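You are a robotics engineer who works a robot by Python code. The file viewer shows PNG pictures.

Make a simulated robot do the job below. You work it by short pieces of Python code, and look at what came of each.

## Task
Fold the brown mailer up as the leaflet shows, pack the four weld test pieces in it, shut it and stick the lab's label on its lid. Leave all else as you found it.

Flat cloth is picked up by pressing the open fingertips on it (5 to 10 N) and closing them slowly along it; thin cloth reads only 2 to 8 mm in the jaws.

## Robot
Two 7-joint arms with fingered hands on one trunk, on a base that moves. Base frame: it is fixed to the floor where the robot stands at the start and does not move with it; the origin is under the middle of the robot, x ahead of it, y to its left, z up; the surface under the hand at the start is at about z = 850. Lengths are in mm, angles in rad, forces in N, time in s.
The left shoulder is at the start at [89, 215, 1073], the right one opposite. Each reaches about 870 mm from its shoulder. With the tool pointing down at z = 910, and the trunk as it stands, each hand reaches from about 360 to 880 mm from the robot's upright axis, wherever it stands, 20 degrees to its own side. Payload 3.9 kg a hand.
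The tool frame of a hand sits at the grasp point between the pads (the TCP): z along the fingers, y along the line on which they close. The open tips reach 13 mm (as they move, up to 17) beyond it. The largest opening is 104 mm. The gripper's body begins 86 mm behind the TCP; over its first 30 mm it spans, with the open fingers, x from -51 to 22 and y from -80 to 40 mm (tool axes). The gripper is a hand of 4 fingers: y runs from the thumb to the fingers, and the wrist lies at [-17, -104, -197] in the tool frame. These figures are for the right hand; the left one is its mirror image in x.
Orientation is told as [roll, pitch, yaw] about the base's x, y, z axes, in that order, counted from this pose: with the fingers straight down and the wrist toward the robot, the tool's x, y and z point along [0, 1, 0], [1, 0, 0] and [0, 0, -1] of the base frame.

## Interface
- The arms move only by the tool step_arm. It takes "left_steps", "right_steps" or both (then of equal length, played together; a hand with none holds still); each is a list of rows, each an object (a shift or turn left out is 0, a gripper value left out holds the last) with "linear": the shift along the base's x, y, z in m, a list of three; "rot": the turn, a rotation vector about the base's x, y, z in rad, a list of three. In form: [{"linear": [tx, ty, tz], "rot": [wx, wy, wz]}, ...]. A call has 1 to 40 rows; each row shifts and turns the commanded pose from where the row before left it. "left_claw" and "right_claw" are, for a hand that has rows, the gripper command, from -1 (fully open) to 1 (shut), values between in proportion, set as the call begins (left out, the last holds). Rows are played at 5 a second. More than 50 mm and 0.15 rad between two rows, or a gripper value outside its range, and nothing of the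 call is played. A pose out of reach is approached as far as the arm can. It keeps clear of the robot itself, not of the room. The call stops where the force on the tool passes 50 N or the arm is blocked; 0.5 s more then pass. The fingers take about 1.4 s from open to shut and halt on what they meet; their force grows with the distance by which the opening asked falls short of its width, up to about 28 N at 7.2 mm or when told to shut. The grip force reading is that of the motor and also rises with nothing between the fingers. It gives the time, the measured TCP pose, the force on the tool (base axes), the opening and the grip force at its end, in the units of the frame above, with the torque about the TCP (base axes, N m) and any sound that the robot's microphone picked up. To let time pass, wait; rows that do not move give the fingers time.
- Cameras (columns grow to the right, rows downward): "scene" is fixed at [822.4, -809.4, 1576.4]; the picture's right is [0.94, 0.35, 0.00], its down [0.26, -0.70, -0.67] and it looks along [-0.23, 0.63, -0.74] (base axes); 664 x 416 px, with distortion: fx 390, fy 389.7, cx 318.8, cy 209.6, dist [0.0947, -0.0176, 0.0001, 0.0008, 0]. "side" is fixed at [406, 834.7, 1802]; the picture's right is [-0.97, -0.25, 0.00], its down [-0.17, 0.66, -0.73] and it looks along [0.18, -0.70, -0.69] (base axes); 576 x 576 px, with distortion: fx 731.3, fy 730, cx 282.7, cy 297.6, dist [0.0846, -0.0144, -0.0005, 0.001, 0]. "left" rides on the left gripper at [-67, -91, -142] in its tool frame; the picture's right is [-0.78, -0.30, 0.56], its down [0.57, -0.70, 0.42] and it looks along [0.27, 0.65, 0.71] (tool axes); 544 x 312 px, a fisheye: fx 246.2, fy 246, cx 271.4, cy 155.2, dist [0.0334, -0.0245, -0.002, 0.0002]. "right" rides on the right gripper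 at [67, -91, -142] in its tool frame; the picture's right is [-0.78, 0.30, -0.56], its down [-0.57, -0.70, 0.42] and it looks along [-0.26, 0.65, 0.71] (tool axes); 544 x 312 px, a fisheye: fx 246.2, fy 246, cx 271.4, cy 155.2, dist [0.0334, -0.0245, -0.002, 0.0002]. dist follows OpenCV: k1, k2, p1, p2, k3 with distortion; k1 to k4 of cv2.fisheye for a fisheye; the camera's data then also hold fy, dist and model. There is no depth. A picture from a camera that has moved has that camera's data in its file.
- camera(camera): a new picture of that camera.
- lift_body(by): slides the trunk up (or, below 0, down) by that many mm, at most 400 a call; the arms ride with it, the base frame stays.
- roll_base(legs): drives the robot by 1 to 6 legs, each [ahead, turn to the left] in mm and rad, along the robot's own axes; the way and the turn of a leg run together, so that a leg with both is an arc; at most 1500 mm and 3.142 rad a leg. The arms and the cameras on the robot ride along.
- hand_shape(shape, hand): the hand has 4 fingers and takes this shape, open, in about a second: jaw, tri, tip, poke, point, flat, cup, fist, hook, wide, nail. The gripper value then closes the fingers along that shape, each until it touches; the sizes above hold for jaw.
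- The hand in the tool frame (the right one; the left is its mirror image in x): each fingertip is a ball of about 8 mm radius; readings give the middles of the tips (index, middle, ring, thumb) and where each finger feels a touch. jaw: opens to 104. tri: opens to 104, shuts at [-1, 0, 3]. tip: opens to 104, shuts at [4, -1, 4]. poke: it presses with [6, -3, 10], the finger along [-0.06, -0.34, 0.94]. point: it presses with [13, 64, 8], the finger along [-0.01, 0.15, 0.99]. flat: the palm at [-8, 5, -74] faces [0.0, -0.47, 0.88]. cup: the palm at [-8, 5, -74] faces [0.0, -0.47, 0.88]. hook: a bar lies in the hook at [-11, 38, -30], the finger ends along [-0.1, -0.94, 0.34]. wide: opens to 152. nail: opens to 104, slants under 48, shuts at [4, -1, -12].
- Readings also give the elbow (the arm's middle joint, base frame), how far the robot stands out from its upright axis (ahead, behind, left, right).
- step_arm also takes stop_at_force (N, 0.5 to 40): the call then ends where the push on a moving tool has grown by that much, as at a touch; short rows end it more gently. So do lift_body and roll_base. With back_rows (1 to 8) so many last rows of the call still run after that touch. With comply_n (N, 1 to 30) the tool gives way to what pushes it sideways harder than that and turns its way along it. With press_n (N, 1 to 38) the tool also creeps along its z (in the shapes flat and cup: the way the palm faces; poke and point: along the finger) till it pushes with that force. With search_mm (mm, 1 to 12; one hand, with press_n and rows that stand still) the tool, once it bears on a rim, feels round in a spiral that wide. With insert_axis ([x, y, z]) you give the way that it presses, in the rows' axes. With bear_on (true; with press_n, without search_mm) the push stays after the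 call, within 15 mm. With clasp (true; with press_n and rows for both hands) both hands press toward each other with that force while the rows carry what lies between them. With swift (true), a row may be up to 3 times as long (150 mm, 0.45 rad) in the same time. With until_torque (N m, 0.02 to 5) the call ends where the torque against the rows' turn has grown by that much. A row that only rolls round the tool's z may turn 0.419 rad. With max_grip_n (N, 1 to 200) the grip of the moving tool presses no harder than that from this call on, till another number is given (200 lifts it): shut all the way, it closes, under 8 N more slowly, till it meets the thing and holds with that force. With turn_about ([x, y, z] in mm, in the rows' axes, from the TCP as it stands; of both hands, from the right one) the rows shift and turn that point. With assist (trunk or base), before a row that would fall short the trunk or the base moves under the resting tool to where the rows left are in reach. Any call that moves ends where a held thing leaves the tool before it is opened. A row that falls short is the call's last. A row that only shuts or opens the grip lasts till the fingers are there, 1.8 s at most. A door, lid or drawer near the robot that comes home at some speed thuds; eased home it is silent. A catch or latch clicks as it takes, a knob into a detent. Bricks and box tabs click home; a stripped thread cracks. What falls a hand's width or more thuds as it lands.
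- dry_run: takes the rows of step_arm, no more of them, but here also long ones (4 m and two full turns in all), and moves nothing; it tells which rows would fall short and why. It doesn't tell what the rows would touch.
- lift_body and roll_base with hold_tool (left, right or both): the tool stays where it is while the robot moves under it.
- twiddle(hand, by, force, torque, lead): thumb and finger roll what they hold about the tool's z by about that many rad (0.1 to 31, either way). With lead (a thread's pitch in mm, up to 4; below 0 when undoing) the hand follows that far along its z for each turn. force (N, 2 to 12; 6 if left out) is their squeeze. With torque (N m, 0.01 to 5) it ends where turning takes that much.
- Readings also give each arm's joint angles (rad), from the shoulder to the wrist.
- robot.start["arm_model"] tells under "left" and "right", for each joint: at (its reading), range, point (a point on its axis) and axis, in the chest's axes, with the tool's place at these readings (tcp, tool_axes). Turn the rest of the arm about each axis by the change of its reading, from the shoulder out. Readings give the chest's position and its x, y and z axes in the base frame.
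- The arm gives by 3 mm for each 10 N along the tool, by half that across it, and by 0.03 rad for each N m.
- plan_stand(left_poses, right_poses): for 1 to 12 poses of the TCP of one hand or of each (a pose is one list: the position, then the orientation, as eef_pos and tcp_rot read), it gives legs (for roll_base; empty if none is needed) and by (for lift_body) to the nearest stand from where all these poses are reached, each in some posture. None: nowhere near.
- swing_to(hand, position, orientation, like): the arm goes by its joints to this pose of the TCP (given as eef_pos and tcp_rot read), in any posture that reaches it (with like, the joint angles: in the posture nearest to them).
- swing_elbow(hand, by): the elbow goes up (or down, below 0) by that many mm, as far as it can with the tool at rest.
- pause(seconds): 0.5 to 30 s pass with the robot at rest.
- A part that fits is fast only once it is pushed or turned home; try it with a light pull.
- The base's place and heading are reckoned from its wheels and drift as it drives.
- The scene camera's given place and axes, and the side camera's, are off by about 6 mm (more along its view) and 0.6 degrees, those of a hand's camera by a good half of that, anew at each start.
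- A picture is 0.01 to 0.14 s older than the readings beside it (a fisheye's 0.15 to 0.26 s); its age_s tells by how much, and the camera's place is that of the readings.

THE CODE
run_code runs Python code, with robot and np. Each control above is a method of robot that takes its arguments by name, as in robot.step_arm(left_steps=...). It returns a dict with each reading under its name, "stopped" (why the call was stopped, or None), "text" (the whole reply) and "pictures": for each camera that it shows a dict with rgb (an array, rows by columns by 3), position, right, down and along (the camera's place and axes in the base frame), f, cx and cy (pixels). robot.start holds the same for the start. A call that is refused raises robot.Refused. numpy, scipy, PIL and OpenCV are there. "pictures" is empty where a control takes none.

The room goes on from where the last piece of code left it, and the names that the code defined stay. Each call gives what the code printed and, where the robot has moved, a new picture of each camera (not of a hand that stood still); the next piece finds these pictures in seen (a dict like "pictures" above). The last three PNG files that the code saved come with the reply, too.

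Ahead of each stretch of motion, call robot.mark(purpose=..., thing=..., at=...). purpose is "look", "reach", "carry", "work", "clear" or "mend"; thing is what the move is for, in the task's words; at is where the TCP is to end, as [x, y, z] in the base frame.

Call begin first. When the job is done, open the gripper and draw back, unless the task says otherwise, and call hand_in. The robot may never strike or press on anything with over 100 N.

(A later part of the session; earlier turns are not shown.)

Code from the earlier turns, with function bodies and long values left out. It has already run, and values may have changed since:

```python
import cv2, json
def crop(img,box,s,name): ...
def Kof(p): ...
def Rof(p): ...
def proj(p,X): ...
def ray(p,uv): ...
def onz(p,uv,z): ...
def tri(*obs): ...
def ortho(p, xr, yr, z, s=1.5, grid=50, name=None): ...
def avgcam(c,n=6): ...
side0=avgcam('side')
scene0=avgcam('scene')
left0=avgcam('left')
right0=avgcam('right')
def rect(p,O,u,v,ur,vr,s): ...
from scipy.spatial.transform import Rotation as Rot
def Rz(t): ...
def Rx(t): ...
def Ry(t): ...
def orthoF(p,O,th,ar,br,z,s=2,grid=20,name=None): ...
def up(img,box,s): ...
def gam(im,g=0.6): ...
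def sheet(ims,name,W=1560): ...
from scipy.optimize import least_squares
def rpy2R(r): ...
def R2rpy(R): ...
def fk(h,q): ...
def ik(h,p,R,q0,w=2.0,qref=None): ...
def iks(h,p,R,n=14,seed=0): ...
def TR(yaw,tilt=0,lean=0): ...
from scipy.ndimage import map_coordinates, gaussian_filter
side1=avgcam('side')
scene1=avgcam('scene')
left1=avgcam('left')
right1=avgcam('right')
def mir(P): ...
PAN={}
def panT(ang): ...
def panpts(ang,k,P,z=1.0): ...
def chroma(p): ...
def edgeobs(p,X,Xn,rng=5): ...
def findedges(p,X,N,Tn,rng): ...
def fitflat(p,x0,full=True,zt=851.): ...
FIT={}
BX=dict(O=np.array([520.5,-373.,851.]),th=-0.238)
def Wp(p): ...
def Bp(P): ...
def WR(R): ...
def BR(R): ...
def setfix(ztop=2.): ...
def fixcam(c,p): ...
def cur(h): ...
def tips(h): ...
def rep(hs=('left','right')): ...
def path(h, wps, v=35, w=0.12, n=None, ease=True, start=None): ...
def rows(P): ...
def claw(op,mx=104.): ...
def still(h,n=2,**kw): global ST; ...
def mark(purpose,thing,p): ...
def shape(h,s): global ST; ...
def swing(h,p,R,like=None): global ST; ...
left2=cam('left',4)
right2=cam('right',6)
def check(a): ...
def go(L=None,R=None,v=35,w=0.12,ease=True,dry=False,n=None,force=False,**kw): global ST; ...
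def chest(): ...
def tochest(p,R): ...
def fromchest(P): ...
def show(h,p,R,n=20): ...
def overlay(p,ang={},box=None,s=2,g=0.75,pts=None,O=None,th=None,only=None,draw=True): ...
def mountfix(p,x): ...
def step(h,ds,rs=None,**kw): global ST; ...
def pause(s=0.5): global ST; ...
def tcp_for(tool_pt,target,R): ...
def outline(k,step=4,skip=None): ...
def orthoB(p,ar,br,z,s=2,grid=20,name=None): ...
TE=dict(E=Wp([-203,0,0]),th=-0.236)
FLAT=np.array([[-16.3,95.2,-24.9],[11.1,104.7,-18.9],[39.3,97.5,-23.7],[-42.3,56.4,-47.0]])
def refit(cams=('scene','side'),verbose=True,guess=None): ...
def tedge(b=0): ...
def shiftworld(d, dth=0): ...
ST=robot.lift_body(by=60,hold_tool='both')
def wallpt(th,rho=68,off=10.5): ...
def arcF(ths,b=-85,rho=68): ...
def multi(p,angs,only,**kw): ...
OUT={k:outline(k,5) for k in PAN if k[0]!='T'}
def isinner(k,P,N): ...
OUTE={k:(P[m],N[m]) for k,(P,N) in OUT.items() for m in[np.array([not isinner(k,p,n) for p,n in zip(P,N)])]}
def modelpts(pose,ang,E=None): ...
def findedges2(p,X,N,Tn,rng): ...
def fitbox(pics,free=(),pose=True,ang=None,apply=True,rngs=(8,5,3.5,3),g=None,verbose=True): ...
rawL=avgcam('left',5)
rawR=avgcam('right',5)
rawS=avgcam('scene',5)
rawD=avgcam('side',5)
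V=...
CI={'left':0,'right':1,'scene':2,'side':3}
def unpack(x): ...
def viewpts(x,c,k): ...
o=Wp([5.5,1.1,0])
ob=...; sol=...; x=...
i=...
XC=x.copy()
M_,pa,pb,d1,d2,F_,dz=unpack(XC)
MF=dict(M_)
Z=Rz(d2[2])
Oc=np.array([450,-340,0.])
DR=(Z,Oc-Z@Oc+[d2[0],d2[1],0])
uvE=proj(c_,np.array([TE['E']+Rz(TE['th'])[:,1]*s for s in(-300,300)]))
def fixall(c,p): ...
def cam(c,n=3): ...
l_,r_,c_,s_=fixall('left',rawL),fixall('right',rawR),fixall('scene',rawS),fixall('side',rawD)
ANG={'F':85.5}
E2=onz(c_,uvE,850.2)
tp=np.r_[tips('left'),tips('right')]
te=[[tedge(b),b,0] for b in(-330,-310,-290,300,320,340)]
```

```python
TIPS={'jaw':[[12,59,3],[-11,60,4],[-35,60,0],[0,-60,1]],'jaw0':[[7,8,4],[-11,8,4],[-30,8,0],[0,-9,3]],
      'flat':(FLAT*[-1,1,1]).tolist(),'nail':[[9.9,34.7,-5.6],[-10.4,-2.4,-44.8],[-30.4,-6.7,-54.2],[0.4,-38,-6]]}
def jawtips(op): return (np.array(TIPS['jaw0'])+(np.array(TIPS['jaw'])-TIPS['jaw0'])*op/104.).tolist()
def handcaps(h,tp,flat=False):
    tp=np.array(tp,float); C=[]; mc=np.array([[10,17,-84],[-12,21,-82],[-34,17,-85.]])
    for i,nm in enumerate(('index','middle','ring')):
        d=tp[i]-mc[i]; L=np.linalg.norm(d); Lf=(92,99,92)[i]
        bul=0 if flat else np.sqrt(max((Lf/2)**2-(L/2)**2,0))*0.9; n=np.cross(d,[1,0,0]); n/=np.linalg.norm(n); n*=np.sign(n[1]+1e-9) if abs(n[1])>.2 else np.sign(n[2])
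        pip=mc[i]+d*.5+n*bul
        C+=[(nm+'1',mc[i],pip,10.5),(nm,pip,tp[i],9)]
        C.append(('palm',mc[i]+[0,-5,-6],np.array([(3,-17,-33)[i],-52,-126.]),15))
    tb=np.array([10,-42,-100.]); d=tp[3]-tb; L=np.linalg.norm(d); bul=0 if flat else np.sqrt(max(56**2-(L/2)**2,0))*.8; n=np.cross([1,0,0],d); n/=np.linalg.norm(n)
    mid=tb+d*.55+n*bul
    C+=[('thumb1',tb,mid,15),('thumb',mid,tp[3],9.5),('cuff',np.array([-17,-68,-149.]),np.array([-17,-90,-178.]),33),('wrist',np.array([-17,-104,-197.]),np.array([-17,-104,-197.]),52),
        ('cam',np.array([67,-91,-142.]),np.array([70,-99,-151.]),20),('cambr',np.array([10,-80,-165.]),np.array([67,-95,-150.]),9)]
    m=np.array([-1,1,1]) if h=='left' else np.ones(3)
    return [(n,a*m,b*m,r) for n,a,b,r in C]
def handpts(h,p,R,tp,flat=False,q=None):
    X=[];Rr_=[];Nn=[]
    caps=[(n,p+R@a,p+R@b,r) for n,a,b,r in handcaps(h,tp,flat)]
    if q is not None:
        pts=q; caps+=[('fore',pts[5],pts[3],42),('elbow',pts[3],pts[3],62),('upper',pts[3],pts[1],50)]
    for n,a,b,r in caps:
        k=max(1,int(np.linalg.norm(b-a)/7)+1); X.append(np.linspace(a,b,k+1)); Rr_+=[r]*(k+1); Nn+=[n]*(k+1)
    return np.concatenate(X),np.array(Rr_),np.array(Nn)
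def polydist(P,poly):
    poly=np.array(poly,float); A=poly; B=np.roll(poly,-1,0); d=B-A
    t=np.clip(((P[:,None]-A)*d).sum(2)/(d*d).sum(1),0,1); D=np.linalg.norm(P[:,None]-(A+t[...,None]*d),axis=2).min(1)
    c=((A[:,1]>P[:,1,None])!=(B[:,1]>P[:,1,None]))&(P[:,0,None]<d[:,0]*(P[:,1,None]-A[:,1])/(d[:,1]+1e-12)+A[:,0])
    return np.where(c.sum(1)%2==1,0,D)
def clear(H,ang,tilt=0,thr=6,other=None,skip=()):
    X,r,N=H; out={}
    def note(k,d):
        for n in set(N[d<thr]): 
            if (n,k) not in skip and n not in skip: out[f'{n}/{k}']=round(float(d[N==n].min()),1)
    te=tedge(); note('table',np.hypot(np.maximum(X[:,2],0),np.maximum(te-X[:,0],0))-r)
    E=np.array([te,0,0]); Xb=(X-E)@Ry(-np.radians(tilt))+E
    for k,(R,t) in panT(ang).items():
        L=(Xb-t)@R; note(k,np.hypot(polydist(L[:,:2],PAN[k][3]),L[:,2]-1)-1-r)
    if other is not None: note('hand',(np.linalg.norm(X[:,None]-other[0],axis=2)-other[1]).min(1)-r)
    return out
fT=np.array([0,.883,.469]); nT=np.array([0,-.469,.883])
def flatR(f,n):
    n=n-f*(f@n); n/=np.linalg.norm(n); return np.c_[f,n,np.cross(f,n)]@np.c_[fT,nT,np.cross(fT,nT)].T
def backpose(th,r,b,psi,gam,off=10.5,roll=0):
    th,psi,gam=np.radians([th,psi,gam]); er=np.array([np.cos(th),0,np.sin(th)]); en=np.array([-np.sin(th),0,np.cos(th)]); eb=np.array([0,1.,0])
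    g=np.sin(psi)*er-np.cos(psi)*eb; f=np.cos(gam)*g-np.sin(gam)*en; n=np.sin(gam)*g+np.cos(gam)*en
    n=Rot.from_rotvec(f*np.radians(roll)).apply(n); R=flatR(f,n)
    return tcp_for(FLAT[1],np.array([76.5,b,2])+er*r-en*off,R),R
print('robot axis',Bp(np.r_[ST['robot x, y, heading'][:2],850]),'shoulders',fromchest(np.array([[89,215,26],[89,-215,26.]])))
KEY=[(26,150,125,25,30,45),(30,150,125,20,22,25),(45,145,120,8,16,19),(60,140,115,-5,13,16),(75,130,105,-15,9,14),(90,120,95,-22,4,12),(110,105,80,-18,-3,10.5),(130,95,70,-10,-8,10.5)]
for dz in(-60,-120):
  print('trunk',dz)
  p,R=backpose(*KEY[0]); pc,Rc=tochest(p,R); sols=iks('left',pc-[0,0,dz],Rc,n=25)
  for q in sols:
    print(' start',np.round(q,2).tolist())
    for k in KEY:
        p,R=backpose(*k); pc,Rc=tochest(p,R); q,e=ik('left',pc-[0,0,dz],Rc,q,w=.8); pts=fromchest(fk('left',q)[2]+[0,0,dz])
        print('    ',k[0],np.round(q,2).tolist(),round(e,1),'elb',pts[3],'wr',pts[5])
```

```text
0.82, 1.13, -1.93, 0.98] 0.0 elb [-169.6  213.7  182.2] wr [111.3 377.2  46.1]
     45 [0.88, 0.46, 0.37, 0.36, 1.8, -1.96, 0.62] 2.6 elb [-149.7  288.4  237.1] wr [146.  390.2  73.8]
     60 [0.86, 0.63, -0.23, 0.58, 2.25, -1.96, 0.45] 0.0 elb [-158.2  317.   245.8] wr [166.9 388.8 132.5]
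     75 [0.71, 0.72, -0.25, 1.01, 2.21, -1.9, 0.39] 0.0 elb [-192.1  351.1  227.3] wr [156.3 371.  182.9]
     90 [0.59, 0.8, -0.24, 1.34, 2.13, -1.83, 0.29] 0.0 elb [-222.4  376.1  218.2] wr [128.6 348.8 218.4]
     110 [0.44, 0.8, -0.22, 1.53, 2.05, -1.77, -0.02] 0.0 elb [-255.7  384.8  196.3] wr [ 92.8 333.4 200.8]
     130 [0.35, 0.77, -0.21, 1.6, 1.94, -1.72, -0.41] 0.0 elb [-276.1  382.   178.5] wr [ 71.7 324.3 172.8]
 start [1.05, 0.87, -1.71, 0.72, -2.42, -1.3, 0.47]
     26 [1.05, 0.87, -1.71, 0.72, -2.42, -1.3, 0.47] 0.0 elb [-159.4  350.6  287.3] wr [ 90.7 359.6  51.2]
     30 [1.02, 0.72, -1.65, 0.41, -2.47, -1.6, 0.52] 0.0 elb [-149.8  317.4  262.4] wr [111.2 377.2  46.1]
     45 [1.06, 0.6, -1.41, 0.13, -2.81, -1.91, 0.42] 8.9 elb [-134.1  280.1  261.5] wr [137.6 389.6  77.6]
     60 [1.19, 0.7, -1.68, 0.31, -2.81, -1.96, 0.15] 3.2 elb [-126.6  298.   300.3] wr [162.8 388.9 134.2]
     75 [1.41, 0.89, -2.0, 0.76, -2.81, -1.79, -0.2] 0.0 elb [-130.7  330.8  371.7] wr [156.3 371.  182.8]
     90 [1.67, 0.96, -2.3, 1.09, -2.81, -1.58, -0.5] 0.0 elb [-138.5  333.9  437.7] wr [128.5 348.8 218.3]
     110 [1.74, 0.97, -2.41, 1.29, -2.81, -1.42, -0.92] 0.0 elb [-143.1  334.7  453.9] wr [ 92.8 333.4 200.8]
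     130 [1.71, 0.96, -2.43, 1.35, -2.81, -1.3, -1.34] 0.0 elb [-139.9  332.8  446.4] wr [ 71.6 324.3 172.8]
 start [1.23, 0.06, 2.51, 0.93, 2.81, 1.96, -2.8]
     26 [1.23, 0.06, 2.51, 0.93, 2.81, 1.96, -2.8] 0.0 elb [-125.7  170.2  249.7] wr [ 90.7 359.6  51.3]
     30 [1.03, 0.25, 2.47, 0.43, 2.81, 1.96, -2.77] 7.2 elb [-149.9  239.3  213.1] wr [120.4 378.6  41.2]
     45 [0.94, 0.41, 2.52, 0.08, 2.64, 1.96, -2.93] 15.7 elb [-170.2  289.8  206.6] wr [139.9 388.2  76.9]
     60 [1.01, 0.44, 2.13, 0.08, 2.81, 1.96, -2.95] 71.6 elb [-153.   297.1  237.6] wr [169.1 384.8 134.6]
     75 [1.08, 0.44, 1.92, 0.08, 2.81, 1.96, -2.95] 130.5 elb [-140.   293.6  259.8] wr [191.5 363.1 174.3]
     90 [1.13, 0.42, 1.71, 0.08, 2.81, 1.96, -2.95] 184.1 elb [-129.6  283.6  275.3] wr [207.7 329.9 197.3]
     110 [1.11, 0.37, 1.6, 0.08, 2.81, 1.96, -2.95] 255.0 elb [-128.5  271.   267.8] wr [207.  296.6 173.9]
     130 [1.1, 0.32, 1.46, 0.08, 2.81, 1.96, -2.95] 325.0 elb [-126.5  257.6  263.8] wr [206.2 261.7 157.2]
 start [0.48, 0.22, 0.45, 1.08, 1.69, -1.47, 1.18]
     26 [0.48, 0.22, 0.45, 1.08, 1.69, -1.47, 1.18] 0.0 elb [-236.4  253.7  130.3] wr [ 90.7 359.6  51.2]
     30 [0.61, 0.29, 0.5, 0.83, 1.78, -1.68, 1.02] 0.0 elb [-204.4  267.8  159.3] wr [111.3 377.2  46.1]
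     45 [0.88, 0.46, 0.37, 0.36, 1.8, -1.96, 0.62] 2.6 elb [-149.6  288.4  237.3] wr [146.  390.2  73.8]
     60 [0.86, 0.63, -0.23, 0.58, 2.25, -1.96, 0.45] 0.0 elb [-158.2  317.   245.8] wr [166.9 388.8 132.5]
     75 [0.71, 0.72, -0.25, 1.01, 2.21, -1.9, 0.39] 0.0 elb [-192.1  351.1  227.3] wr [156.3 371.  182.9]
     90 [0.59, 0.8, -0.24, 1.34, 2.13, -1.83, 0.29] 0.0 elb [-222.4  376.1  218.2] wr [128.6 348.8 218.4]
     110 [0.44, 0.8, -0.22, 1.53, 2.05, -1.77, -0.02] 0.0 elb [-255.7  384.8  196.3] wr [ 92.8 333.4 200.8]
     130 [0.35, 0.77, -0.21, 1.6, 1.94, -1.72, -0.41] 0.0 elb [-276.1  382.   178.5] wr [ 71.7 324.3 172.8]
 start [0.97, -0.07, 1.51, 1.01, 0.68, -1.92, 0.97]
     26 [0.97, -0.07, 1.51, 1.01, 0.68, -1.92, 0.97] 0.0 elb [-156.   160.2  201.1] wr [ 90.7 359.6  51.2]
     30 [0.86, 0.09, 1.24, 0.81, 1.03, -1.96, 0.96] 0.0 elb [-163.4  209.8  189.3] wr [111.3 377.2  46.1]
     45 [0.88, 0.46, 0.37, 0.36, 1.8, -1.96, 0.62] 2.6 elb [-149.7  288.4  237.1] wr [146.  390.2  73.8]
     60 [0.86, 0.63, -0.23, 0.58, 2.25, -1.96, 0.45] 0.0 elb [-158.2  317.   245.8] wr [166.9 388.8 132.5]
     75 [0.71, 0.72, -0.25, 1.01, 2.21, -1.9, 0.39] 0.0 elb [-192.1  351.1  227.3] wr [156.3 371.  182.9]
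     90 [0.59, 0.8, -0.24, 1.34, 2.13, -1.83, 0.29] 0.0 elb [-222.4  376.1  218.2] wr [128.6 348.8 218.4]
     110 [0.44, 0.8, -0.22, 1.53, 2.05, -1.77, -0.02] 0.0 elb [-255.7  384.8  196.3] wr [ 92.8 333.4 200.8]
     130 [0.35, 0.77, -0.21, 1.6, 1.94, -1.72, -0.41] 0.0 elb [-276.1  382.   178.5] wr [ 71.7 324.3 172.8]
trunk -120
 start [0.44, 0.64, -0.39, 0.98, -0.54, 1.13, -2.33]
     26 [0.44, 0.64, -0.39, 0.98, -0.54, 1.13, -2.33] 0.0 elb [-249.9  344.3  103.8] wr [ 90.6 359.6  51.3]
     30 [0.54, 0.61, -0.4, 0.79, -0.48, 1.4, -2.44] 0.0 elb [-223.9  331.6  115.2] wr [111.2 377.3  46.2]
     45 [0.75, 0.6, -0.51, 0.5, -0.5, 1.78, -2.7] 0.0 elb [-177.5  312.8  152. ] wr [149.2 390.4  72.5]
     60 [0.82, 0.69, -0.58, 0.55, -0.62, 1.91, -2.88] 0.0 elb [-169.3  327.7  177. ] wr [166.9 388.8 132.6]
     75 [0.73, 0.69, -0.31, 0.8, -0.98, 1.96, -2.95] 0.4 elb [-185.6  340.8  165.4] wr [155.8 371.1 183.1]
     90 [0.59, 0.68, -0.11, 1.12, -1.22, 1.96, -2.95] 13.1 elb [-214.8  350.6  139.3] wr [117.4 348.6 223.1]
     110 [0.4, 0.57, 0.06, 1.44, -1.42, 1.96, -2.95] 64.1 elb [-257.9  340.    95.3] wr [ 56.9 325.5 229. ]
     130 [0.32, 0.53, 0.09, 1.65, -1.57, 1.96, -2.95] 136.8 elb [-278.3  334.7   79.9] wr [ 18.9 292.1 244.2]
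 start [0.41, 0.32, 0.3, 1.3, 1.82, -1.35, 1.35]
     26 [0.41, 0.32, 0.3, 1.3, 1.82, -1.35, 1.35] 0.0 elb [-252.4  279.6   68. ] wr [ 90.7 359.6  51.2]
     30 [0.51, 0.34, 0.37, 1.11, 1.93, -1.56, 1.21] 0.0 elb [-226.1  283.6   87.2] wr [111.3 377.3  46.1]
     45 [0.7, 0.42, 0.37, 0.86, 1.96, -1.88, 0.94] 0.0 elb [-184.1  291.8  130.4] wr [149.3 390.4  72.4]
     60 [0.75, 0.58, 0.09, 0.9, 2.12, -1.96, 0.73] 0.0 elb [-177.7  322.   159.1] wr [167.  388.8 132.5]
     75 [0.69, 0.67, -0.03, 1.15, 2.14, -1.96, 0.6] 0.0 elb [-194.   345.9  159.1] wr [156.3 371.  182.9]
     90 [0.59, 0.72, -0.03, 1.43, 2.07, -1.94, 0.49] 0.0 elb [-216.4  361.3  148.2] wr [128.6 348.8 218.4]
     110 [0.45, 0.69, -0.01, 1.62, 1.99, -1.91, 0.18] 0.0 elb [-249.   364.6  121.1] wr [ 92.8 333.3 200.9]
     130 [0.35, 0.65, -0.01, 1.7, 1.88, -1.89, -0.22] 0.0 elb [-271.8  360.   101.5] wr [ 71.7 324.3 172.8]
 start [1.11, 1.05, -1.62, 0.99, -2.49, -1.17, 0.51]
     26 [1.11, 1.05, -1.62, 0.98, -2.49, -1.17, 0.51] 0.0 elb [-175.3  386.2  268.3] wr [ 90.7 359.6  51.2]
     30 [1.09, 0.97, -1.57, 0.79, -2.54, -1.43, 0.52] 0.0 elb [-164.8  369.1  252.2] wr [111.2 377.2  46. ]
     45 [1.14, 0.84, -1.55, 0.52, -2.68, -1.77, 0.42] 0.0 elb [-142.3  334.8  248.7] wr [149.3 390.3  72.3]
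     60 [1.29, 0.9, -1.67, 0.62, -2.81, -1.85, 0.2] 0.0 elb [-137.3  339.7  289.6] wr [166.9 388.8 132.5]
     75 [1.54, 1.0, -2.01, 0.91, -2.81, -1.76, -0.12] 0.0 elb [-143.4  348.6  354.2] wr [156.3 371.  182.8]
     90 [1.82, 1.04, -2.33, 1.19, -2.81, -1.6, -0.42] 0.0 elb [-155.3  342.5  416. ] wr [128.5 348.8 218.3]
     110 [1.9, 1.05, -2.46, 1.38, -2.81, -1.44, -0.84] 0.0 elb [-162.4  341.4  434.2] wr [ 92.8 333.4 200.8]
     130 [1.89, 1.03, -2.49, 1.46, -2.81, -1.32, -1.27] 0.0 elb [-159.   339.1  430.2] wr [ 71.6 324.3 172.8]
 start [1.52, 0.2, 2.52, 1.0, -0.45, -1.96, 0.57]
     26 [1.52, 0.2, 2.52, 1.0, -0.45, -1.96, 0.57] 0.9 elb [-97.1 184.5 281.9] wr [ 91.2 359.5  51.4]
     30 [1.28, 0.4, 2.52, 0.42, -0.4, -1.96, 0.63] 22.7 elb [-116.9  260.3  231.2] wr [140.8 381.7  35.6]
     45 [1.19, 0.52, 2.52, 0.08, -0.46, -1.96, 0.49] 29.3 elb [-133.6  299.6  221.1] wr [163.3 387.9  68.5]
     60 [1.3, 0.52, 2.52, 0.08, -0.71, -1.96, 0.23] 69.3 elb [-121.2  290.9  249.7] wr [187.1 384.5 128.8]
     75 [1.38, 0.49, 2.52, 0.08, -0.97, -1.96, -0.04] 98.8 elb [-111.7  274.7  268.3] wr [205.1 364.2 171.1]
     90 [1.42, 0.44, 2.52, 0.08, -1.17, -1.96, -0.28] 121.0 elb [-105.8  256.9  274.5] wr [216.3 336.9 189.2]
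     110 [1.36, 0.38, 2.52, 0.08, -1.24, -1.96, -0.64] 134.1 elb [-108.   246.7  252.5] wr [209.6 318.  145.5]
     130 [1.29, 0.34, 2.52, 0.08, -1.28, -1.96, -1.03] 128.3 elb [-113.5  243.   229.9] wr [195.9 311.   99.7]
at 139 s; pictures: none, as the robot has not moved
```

```python
TIPS['point']=[[13,62.8,0],[-10.4,-2.4,-44.8],[-30.4,-6.7,-54.2],[0,-15,-20]]
fP=np.array([0,.15,.99]); fP/=np.linalg.norm(fP); nP=np.array([0,-.99,.15]); nP/=np.linalg.norm(nP)
def pointR(head,incl,roll=0):
    h,i=np.radians([head,incl]); f=np.array([np.cos(h)*np.cos(i),np.sin(h)*np.cos(i),-np.sin(i)]); n=np.array([0,0,1.])-f*f[2]; n/=np.linalg.norm(n)
    n=Rot.from_rotvec(f*np.radians(roll)).apply(n); return np.c_[f,n,np.cross(f,n)]@np.c_[fP,nP,np.cross(fP,nP)].T
IDX=np.array([-13,62.8,0.])
def bpt(th,r,b,lid=0,off=10.5):
    t=np.radians(th); t2=np.radians(th+(lid if r>78 else 0)); e=lambda t:np.array([np.cos(t),0,np.sin(t)])
    return np.array([76.5,b,2])+e(t)*min(r,78)+e(t2)*max(r-78,0)-off*np.array([-np.sin(t2),0,np.cos(t2)])
KEY=[(14,160,152,0,-60,18,0),(30,160,152,6,-60,12,0),(60,160,152,8,-70,10,0),(88,150,145,8,-90,10,0),(100,115,112,5,-108,18,-10),(112,72,95,0,-115,22,-20),(130,68,90,0,-115,25,-25)]
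def kpose(k):
    R=pointR(*k[4:]); return tcp_for(IDX,bpt(k[0],k[1],k[2],k[3]),R),R
def follow(h,poses,q,dz=0):
    out=[]
    for p,R in poses:
        pc,Rc=tochest(p,R); q,e=ik(h,pc-[0,0,dz],Rc,q,w=.8); out.append((q,e,fromchest(fk(h,q)[2]+[0,0,dz])))
    return out
print('robot axis',Bp(np.r_[ST['robot x, y, heading'][:2],850]),'shoulders',fromchest(np.array([[89,215,26],[89,-215,26.]])))
Rh=TR(10,0); ph=tcp_for(TIPS['jaw'][1],[-8,62,11],Rh); Hh=handpts('right',ph,Rh,TIPS['jaw'])
poses=[kpose(k) for k in KEY]
for q0 in iks('left',*tochest(*poses[1]),n=16):
    F=follow('left',poses,q0)
    if max(e for _,e,_ in F)<3:
        print('start')
        for k,(q,e,pts) in zip(KEY,F): print('   ',k[0],np.round(q,2).tolist(),round(e,1),'elb',pts[3],'wr',pts[5])
for k,(p,R) in zip(KEY,poses):
    a={'F':85,'B':k[0],'lid':k[3]}
    print(k[0],clear(handpts('left',p,R,TIPS['point']),a,other=Hh,thr=8),'| hold',clear(Hh,a,skip=[(n,'base') for n in('index','middle','ring')]+[(n,'table') for n in('index','middle','ring')]))
```

```text
robot axis [-476.9  -26.    -0.2] shoulders [[-386.5  187.5  449.9]
 [-397.4 -242.4  449.9]]
start
    14 [0.8, 0.9, -1.03, 1.0, -1.04, 0.79, -1.25] 0.0 elb [-193.5  373.8  314.8] wr [125.1 281.4 227.6]
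    30 [0.71, 1.03, -0.94, 1.21, -0.98, 0.76, -1.25] 0.0 elb [-221.8  405.8  324.7] wr [ 97.5 298.4 259.3]
    60 [0.62, 1.22, -0.83, 1.45, -0.89, 0.9, -1.32] 0.0 elb [-258.   440.9  353.4] wr [ 62.1 322.6 313.6]
    88 [0.59, 1.27, -0.8, 1.49, -0.82, 1.18, -1.57] 0.0 elb [-270.4  449.7  362. ] wr [ 52.3 337.4 324.6]
    100 [0.85, 1.07, -0.99, 1.27, -0.99, 1.47, -1.54] 0.0 elb [-204.9  404.5  354.8] wr [109.2 271.4 317.3]
    112 [0.95, 0.89, -1.11, 1.07, -1.07, 1.57, -1.5] 0.0 elb [-168.7  361.1  343.6] wr [140.1 224.7 282.8]
    130 [0.95, 0.9, -1.14, 1.13, -1.1, 1.55, -1.37] 0.0 elb [-169.4  362.   343.5] wr [128.1 205.4 276.6]
start
    14 [0.62, 0.77, -0.59, 1.38, 1.45, -0.97, 2.4] 0.0 elb [-215.8  361.8  269.6] wr [125.2 281.5 227.5]
    30 [0.51, 0.86, -0.48, 1.57, 1.52, -0.96, 2.43] 0.0 elb [-243.2  388.9  272.4] wr [ 97.6 298.5 259.2]
    60 [0.41, 1.0, -0.32, 1.78, 1.71, -1.1, 2.34] 0.0 elb [-275.5  422.2  290.5] wr [ 62.2 322.7 313.6]
    88 [0.37, 1.04, -0.24, 1.81, 1.92, -1.38, 2.06] 0.0 elb [-286.3  431.2  296.9] wr [ 52.4 337.5 324.5]
    100 [0.63, 0.9, -0.47, 1.62, 1.85, -1.65, 2.04] 0.0 elb [-222.   390.7  298.5] wr [109.3 271.4 317.2]
    112 [0.75, 0.77, -0.62, 1.44, 1.77, -1.74, 2.07] 0.0 elb [-188.4  352.5  294.4] wr [140.2 224.8 282.7]
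    130 [0.74, 0.77, -0.66, 1.51, 1.75, -1.73, 2.2] 0.0 elb [-191.6  353.4  290.8] wr [128.3 205.4 276.5]
start
    14 [0.63, -0.02, 0.42, 1.27, 0.5, -1.54, 1.99] 0.0 elb [-207.7  175.1  205. ] wr [125.2 281.5 227.5]
    30 [0.58, -0.07, 0.47, 1.48, 0.57, -1.66, 2.02] 0.0 elb [-220.8  166.8  195.6] wr [ 97.6 298.6 259.2]
    60 [0.54, -0.05, 0.48, 1.73, 0.73, -1.96, 2.04] 0.0 elb [-230.9  175.9  187.6] wr [ 62.2 322.7 313.5]
    88 [0.35, 0.36, 0.22, 1.81, 1.35, -1.96, 2.1] 0.0 elb [-268.1  292.7  184.2] wr [ 52.4 337.5 324.5]
    100 [0.51, 0.56, -0.12, 1.62, 1.51, -1.96, 2.08] 0.0 elb [-227.8  326.9  228.9] wr [109.3 271.4 317.2]
    112 [0.63, 0.55, -0.33, 1.44, 1.5, -1.96, 2.09] 0.0 elb [-199.8  311.4  245. ] wr [140.2 224.8 282.7]
    130 [0.61, 0.55, -0.37, 1.5, 1.48, -1.96, 2.21] 0.0 elb [-206.   312.1  239.2] wr [128.3 205.4 276.6]
start
    14 [1.02, 0.99, -1.5, 1.07, -0.57, 0.63, -1.42] 0.0 elb [-176.8  379.4  362.2] wr [125.1 281.4 227.6]
    30 [0.96, 1.15, -1.4, 1.29, -0.53, 0.6, -1.45] 0.0 elb [-205.6  412.3  378.2] wr [ 97.5 298.4 259.3]
    60 [0.94, 1.36, -1.33, 1.52, -0.51, 0.74, -1.53] 0.0 elb [-244.5  444.9  414.1] wr [ 62.1 322.6 313.6]
    88 [0.92, 1.42, -1.32, 1.55, -0.51, 1.03, -1.74] 0.0 elb [-257.4  452.4  424.1] wr [ 52.3 337.4 324.6]
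    100 [1.12, 1.17, -1.46, 1.32, -0.7, 1.31, -1.66] 0.0 elb [-192.6  407.1  412.2] wr [109.2 271.4 317.3]
    112 [1.18, 0.97, -1.56, 1.11, -0.75, 1.42, -1.6] 0.0 elb [-154.8  362.4  394.2] wr [140.1 224.7 282.8]
    130 [1.2, 0.97, -1.59, 1.17, -0.78, 1.39, -1.47] 0.0 elb [-153.7  361.4  396.9] wr [128.1 205.3 276.6]
start
    14 [1.22, -0.3, 1.85, 1.28, 2.68, 1.55, -2.01] 0.0 elb [-151.8   81.9  304.8] wr [125.1 281.4 227.6]
    30 [1.27, -0.35, 1.88, 1.47, 2.74, 1.72, -2.05] 0.0 elb [-155.3   63.6  315.6] wr [ 97.6 298.4 259.3]
    60 [1.56, -0.33, 2.14, 1.74, 2.42, 1.96, -2.36] 0.0 elb [-140.7   44.5  382.6] wr [ 62.1 322.6 313.6]
    88 [1.85, -0.13, 2.43, 1.83, 1.82, 1.96, -2.86] 0.0 elb [-122.2   67.4  469.5] wr [ 52.4 337.4 324.6]
    100 [1.8, -0.23, 2.35, 1.64, 1.63, 1.93, -2.8] 0.0 elb [-130.9   48.4  448.2] wr [109.3 271.3 317.3]
    112 [1.72, -0.26, 2.33, 1.45, 1.58, 1.87, -2.62] 0.0 elb [-131.5   48.9  423.5] wr [140.2 224.7 282.8]
    130 [1.73, -0.33, 2.34, 1.51, 1.57, 1.84, -2.55] 0.0 elb [-142.6   31.   420.8] wr [128.2 205.3 276.6]
start
    14 [0.52, 0.54, -0.28, 1.36, 1.18, -1.18, 2.34] 0.0 elb [-225.5  316.8  224.4] wr [125.2 281.5 227.5]
    30 [0.43, 0.58, -0.18, 1.56, 1.24, -1.21, 2.38] 0.0 elb [-250.5  334.6  216.8] wr [ 97.6 298.5 259.2]
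    60 [0.34, 0.67, -0.06, 1.78, 1.43, -1.4, 2.34] 0.0 elb [-276.1  363.5  221.9] wr [ 62.2 322.7 313.6]
    88 [0.31, 0.72, -0.0, 1.81, 1.65, -1.65, 2.12] 0.0 elb [-284.9  377.7  229.2] wr [ 52.4 337.5 324.5]
    100 [0.53, 0.68, -0.23, 1.62, 1.63, -1.86, 2.08] 0.0 elb [-227.3  351.2  247.9] wr [109.3 271.4 317.2]
    112 [0.65, 0.6, -0.38, 1.44, 1.55, -1.91, 2.09] 0.0 elb [-198.   321.1  253.5] wr [140.2 224.8 282.7]
    130 [0.62, 0.59, -0.42, 1.5, 1.53, -1.92, 2.21] 0.0 elb [-203.9  320.9  247.1] wr [128.3 205.4 276.6]
14 {'index/dL': -10.0} | hold {}
30 {'index/dL': -9.8} | hold {}
60 {'index/dL': -9.9, 'index1/dL': 7.0} | hold {}
88 {'middle1/dL': 3.0, 'middle/dL': 3.3, 'index/dL': 0.6, 'index1/dL': 3.2} | hold {}
100 {'index/lid': 1.0, 'index/dL': 0.8, 'middle/dL': -0.2, 'ring1/dL': -10.9, 'ring/dL': -8.8, 'middle1/dL': -1.7} | hold {}
112 {'index/B': 0.9, 'index/lid': 2.0, 'ring1/dL': 2.0, 'ring/dL': 3.5} | hold {}
130 {'index/B': 1.1, 'index/lid': 4.5} | hold {'wrist/tuck': 3.0}
at 139 s; pictures: none, as the robot has not moved
```

```python
BLl=Bp(onz(fixall('side',side0),[[53.5,488.5],[232.5,323]],852)); print('leaflet foot',BLl)
def jwps(h,q0,q1,n=5):
    out=[]
    for s in np.linspace(0,1,n+1)[1:]:
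        P,R,_=fk(h,np.array(q0)*(1-s)+np.array(q1)*s); c,A=chest(); out.append((fromchest(P),BR(A@R)))
    return out
Rw_=pointR(-75,8,35); print('palm side',Rw_@nP)
if (Rw_@nP)[0]>0: ROLL=-1
else: ROLL=1
Rw_=pointR(-75,8,35*ROLL); pw_=tcp_for(IDX,[212,232,45],Rw_); print(ROLL,Rw_@nP)
q1,e=ik('left',*tochest(pw_,Rw_),[0.62,0.77,-0.59,1.38,1.45,-0.97,2.4],w=.8); print(np.round(q1,2),e)
p0,R0l=cur('left'); qa,_=ik('left',*tochest(p0+[15,50,100],R0l),ST['left_joint angles'],w=.8)
W=jwps('left',qa,q1,5); 
W=[(p0+[2,3,35],R0l),(p0+[15,50,100],R0l)]+[(p+[0,0,z],R) for (p,R),z in zip(W[:-1],(10,25,35,30))]+[(pw_,Rw_)]
for p,R in W: print(p,np.degrees(R2rpy(R)),clear(handpts('left',p,R,TIPS['jaw']),ANG,thr=15))
Rp=TR(5,0); pr0,Rr0=cur('right')
WRt=[(pr0+[0,0,30],Rr0),(pr0+[0,5,45],TR(20,20)),([-78,-20,115],TR(12,8)),([-78,40,100],Rp)]
go(L=W,R=WRt,dry=True,w=.14)
```

```text
leaflet foot [[338.9 752.3   1.8]
 [287.7 337.6   1.8]]
palm side [-0.5 -0.3  0.8]
1 [-0.5 -0.3  0.8]
[ 0.3  0.8 -0.2  1.4  1.7 -1.   1.3] 0.008232105354803617
[26.4 36.  47.7] [  0.6  -2.2 -90.6] {}
[ 39.4  83.  112.7] [  0.6  -2.2 -90.6] {}
[ 52.3  95.1 117.9] [-18.5  -3.8 -63.2] {}
[ 73.  109.6 131.8] [-38.2   2.8 -37.5] {}
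[101.9 132.7 141.2] [-55.8  16.3 -16. ] {}
[135.4 169.9 131.8] [-71.5  34.5   0.7] {}
[166.5 223.2  89.3] [-88.4  55.4  11.4] {'ring/table': 11.0}
30 ['every row is in reach']
at 141 s; pictures: scene, side
```

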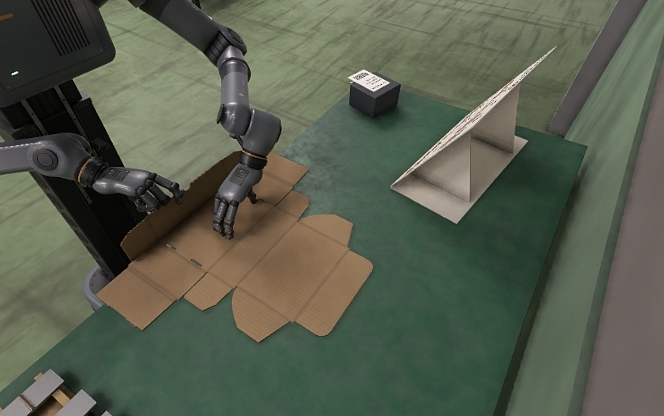

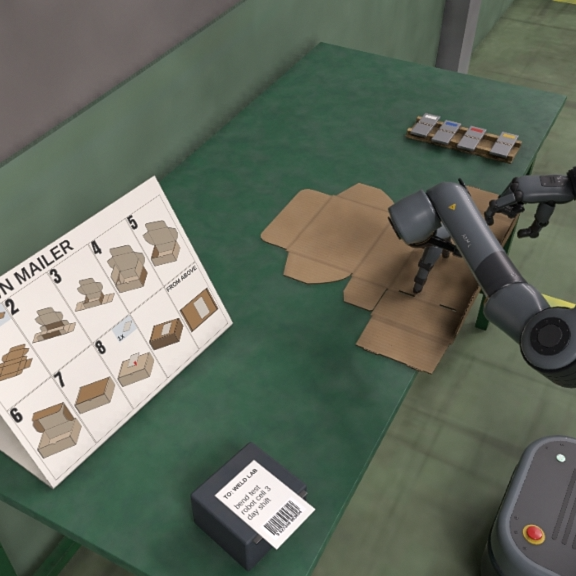

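```python
_path=path
def cmdpose(h):
    p,R=cur(h); F=np.array(ST[h+'_ft_force'])@Rz(BX['th'])
    if np.linalg.norm(F)>3: p=p-R@(np.array([.15,.15,.3])*(R.T@F))
    return p,R
def path(h,wps,v=35,w=0.12,n=None,ease=True,start=None): return _path(h,wps,v,w,n,ease,start or cmdpose(h))
mark('reach','brown mailer',pw_)
go(L=W,R=WRt,w=.14)
shape('left','point'); shape('right','jaw'); rep(); print(ST['left_fingertips'])
l_=cam('left');r_=cam('right');c_=cam('scene');s_=cam('side'); fitbox([c_,s_],('F',),apply=False)
sheet([overlay(c_,ANG,box=(180,100,420,330),s=3,draw=False),overlay(s_,ANG,box=(240,150,560,400),s=2.5,draw=False)],'a.png')
```

```text
t 151.0 stopped: None
left p [165.8 226.   82.5] rpy [-89.4  55.4  11.2] F [-0.2 -0.6 -0.3] open 0.0 grip 0.0 q [0.29, 0.75, -0.18, 1.37, 1.7, -0.99, 1.26] elb [-290.6  382.1  226.2]
   tips [[210.9, 235.3, 37.7], [142.5, 278.8, 82.2], [124.9, 280.3, 73.9], [192.7, 256.9, 68.3]]
right p [-76.8  38.3 101.5] rpy [-0.2  0.3  5. ] F [0.  0.4 0.1] open 92.1 grip 0.2 q [0.2, 0.1, -1.08, 2.05, -0.33, -1.7, 0.96] elb [-336.7 -251.7  144.5]
   tips [[-19.8, 55.3, 97.6], [-23.0, 31.5, 97.0], [-24.5, 8.4, 99.3], [-134.5, 33.1, 99.9]]
[[-12.5, 63.1, -0.5], [11.1, -6.9, -56.2], [29.8, -9.7, -60.9], [-18.4, 30.1, -25.3]]
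pose [-0.2 -0.2] 0.04 deg; {'F': (83.6, 0.3)} med 0.19 n 643 {'F': 72}
at 152 s; pictures: scene, right, left, side, a.png
```

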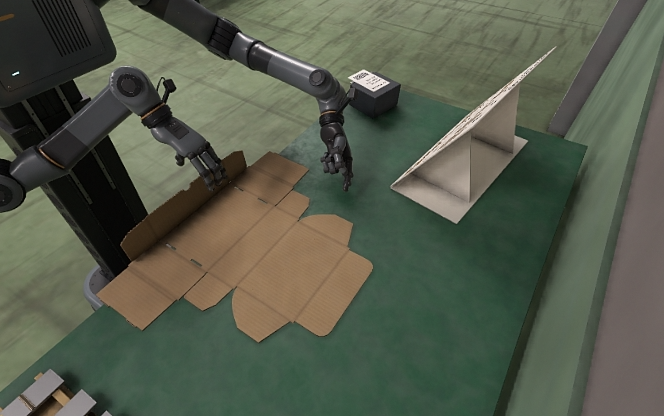

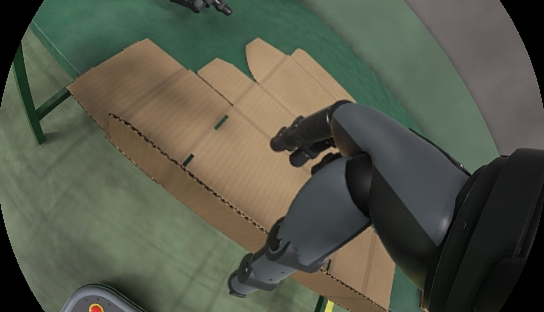

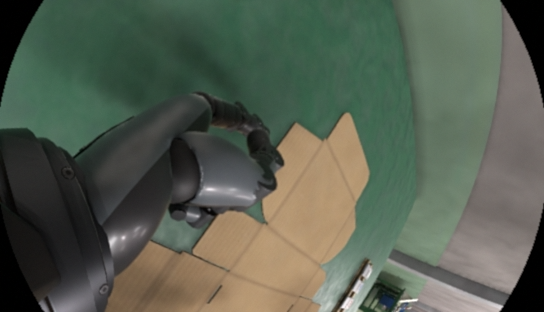

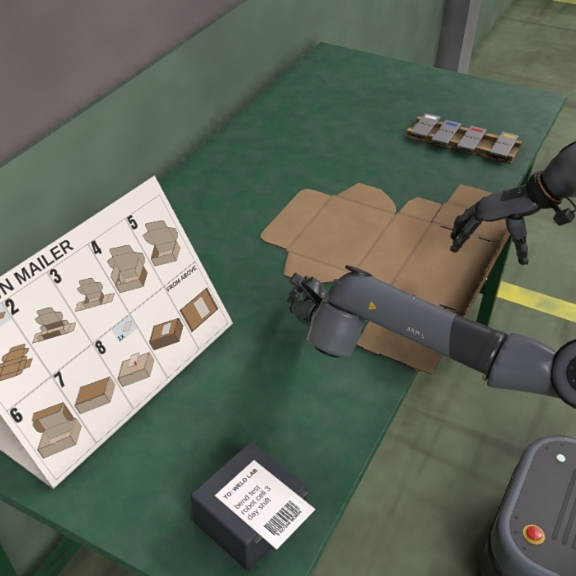

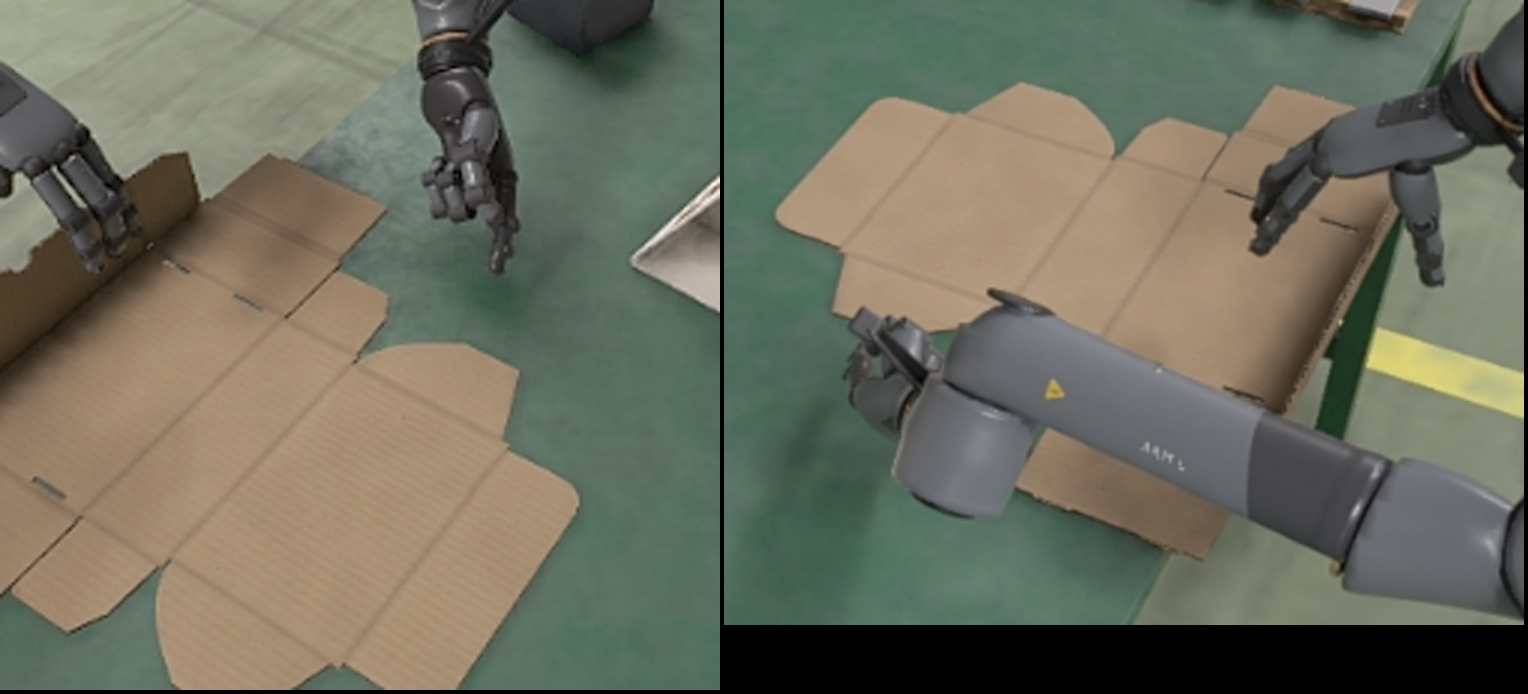

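```python
ANG['F']=84.
Rp=TR(0,5.5); PC=np.array([0,-.5,3.5]); pin=np.array([-83,48,55.])
mark('reach','brown mailer',tcp_for(PC,pin,Rp))
go(R=[(tcp_for(PC,pin,Rp),Rp)],v=20,right_claw=claw(45))
still('right',1,right_claw=1,max_grip_n=12); rep(['right'])
E=np.array([tedge(),0,0]); p0,Rr0=cur('right')
def tipped(p,R,phi): Y=Ry(-np.radians(phi)); return E+Y@(p-E),Y@R
mark('work','brown mailer',tipped(p0,Rr0,14)[0])
go(R=[tipped(p0,Rr0,f) for f in(7,14)],v=6,w=.06); pause(); rep(['right'])
def overlayT(p,ang,phi,**kw):
    q=dict(p); Z=Rz(BX['th']); Y=Z@Ry(-np.radians(phi))@Z.T; Ew=Wp(E)
    q['position']=Ew+Y.T@(p['position']-Ew)
    for k in('right','down','along'): q[k]=Y.T@p[k]
    return overlay(q,ang,**kw)
l_=cam('left');c_=cam('scene');s_=cam('side')
sheet([overlayT(c_,ANG,14,box=(80,100,400,350),s=2.4),overlayT(s_,ANG,14,box=(240,130,560,400),s=2.4),overlayT(l_,ANG,14,s=1.6)],'a.png')
```

```text
t 155.5 stopped: None
right p [-84.2  47.1  56.9] rpy [-0.3 -5.6  0. ] F [-0.4  0.4  0.1] open 0.1 grip 11.6 q [0.16, 0.14, -1.19, 1.93, -0.5, -1.58, 1.16] elb [-354.4 -261.3  143.9]
   tips [[-78.9, 54.1, 52.9], [-76.6, 35.9, 54.8], [-80.2, 17.0, 57.0], [-95.1, 47.4, 53.0]]
  > left_mean force: [-0.02, 0.19, -0.08]
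  > right_mean force: [-0.01, 0.19, 0.17]
  > right_touch: [[7.2, -0.6, 4.3], -, [-30.6, -2.0, 1.8], [0.3, -4.6, 3.1]]
  > right joints allow a turn about the tool's z of: [0.524, -5.061]
t 157.6 stopped: None
right p [-98.2  48.5  48.1] rpy [ -0.3 -19.6   0.3] F [-1.7 -0.8  3.4] open 0.2 grip 12.1 q [0.13, 0.24, -1.33, 1.89, -0.79, -1.46, 1.36] elb [-368.7 -289.2  140.9]
   tips [[-93.7, 55.1, 45.4], [-93.1, 37.7, 47.6], [-95.4, 18.4, 48.1], [-107.2, 47.9, 42.9]]
  > left_mean force: [0.22, -0.18, 0.01]
  > right_mean force: [-1.45, -0.02, 3.75]
  > right_touch: [[7.4, -0.9, 4.4], [-11.1, -1.9, 2.9], [-30.0, -1.7, 1.0], [-0.2, -2.7, 1.6]]
at 158 s; pictures: scene, right, side, a.png
```

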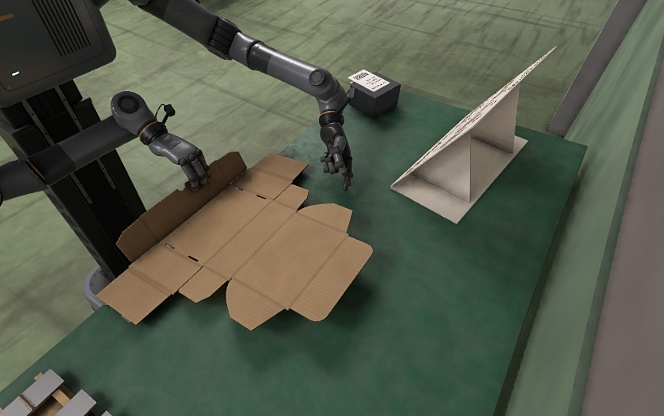

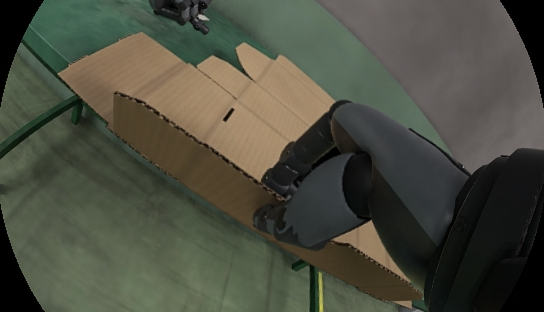

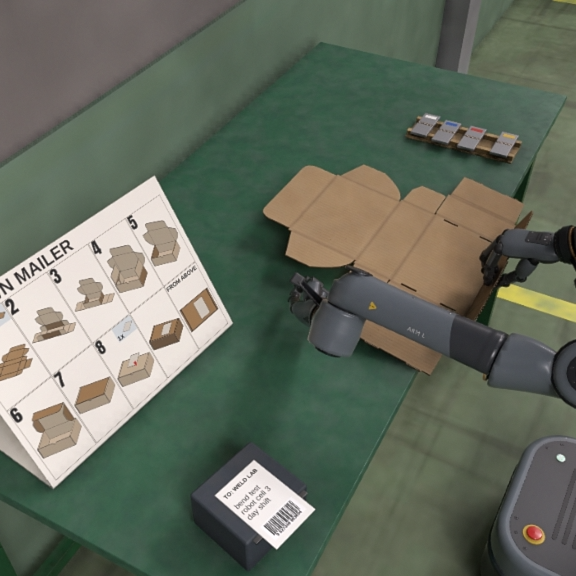

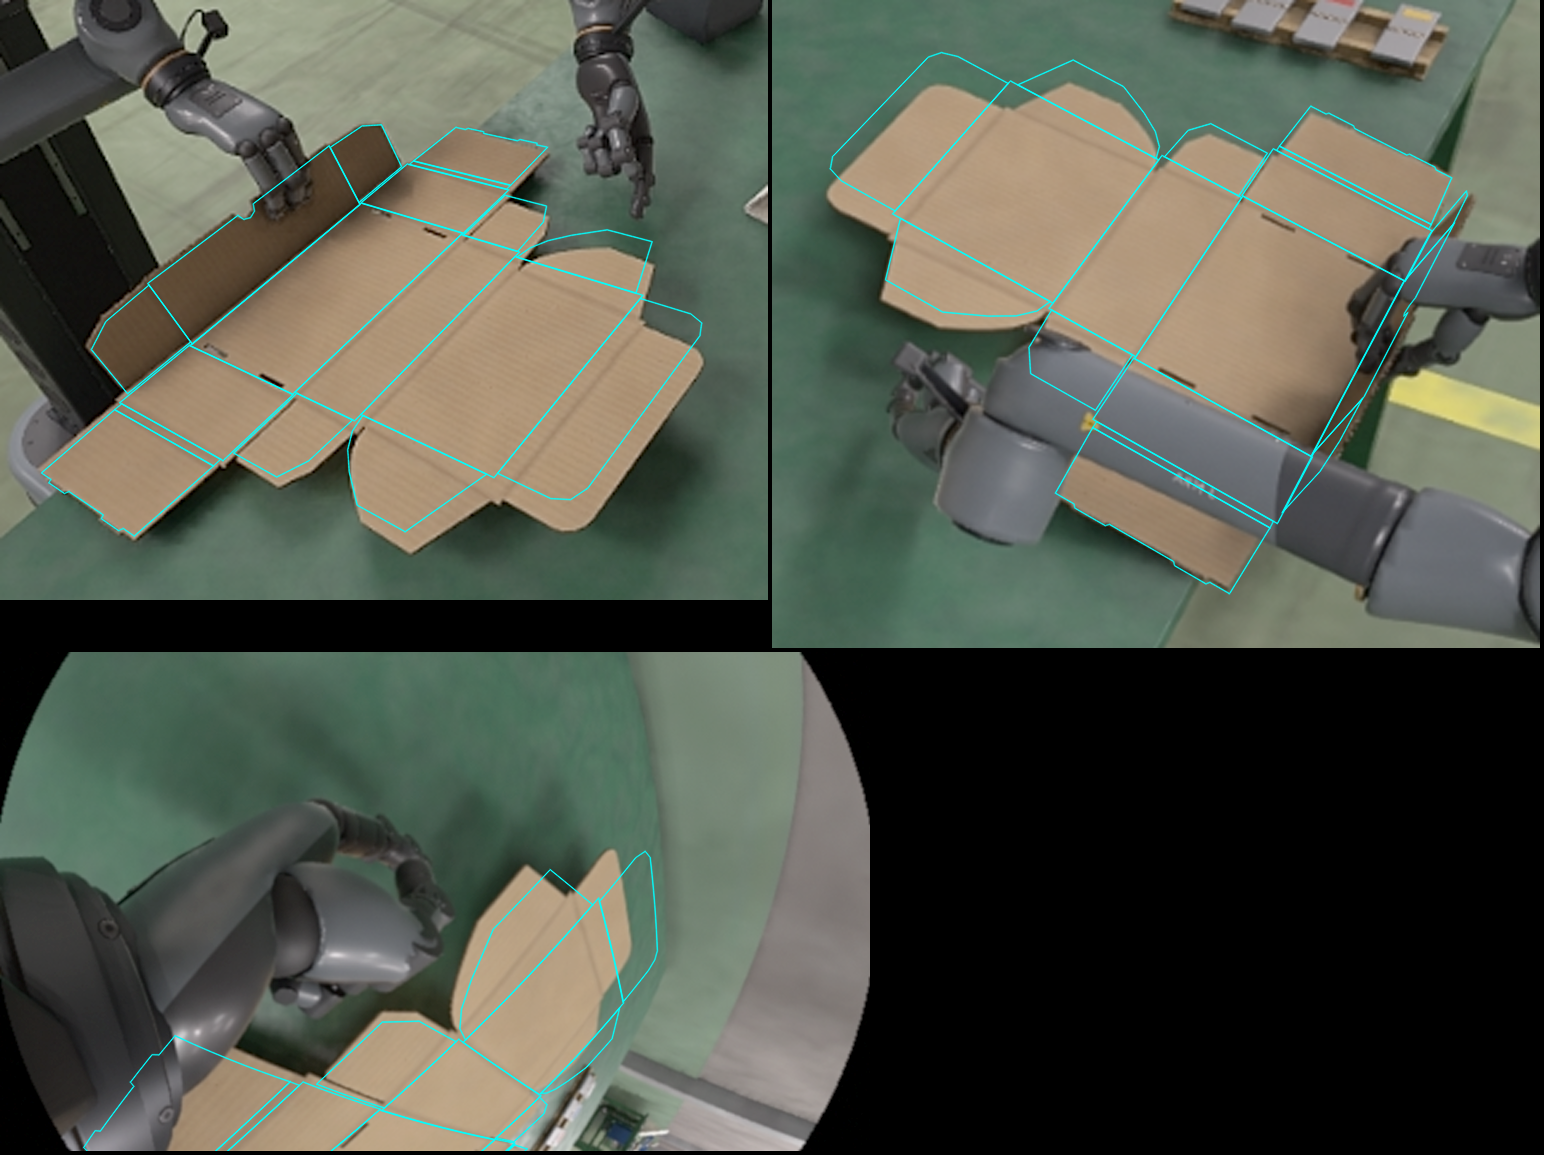

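```python
def panT(ang):
    T={}
    for k,(par,hp,ax,poly) in PAN.items():
        if par is None:
            Y=Ry(-np.radians(ang.get('phi',0))); e=np.array([-41.,0,0]); T[k]=(Y,e-Y@e); continue
        Rp,tp=T[par]; Ri=Rot.from_rotvec(np.array(ax)*np.radians(ang.get(k,0))).as_matrix(); p=np.array([hp[0],hp[1],1.0])
        T[k]=(Rp@Ri,Rp@(p-Ri@p)+tp)
    return T
A0={'F':80,'phi':13,'B':-3,'lid':-2,'tuck':0}
BXs=dict(BX)
x=fitbox([c_,s_,l_],('phi','F','B','lid','tuck','dL'),ang=A0,rngs=(9,6,4,3))
print(panpts(ANG,'dL',[(220,177.5),(245,177.5),(272,177.5),(240,155)],0))
TIPS['point']=[[12.5,63.1,-0.5],[-11.1,-6.9,-56.2],[-29.8,-9.7,-60.9],[18.4,30.1,-25.3]]; IDX=np.array([-12.5,63.1,-.5])
sheet([overlay(c_,ANG,box=(80,100,400,350),s=2.4),overlay(l_,ANG,s=1.4,pts=tips('left'))],'a.png')
```

```text
pose [-0.3 -1.1] -0.56 deg; {'phi': (10.5, 0.1), 'F': (75.6, 0.2), 'B': (-0.1, 0.5), 'lid': (-3.4, 0.5), 'tuck': (0.2, 0.4), 'dL': (-0.2, 0.4)} med 0.21 n 760 {'phi': None, 'F': 39, 'B': 2, 'lid': 11, 'tuck': 167, 'dL': 93}
[[216.3 177.5  43.1]
 [241.1 177.5  46.1]
 [267.9 177.5  49.4]
 [236.1 155.   45.6]]
at 158 s; pictures: a.png
```

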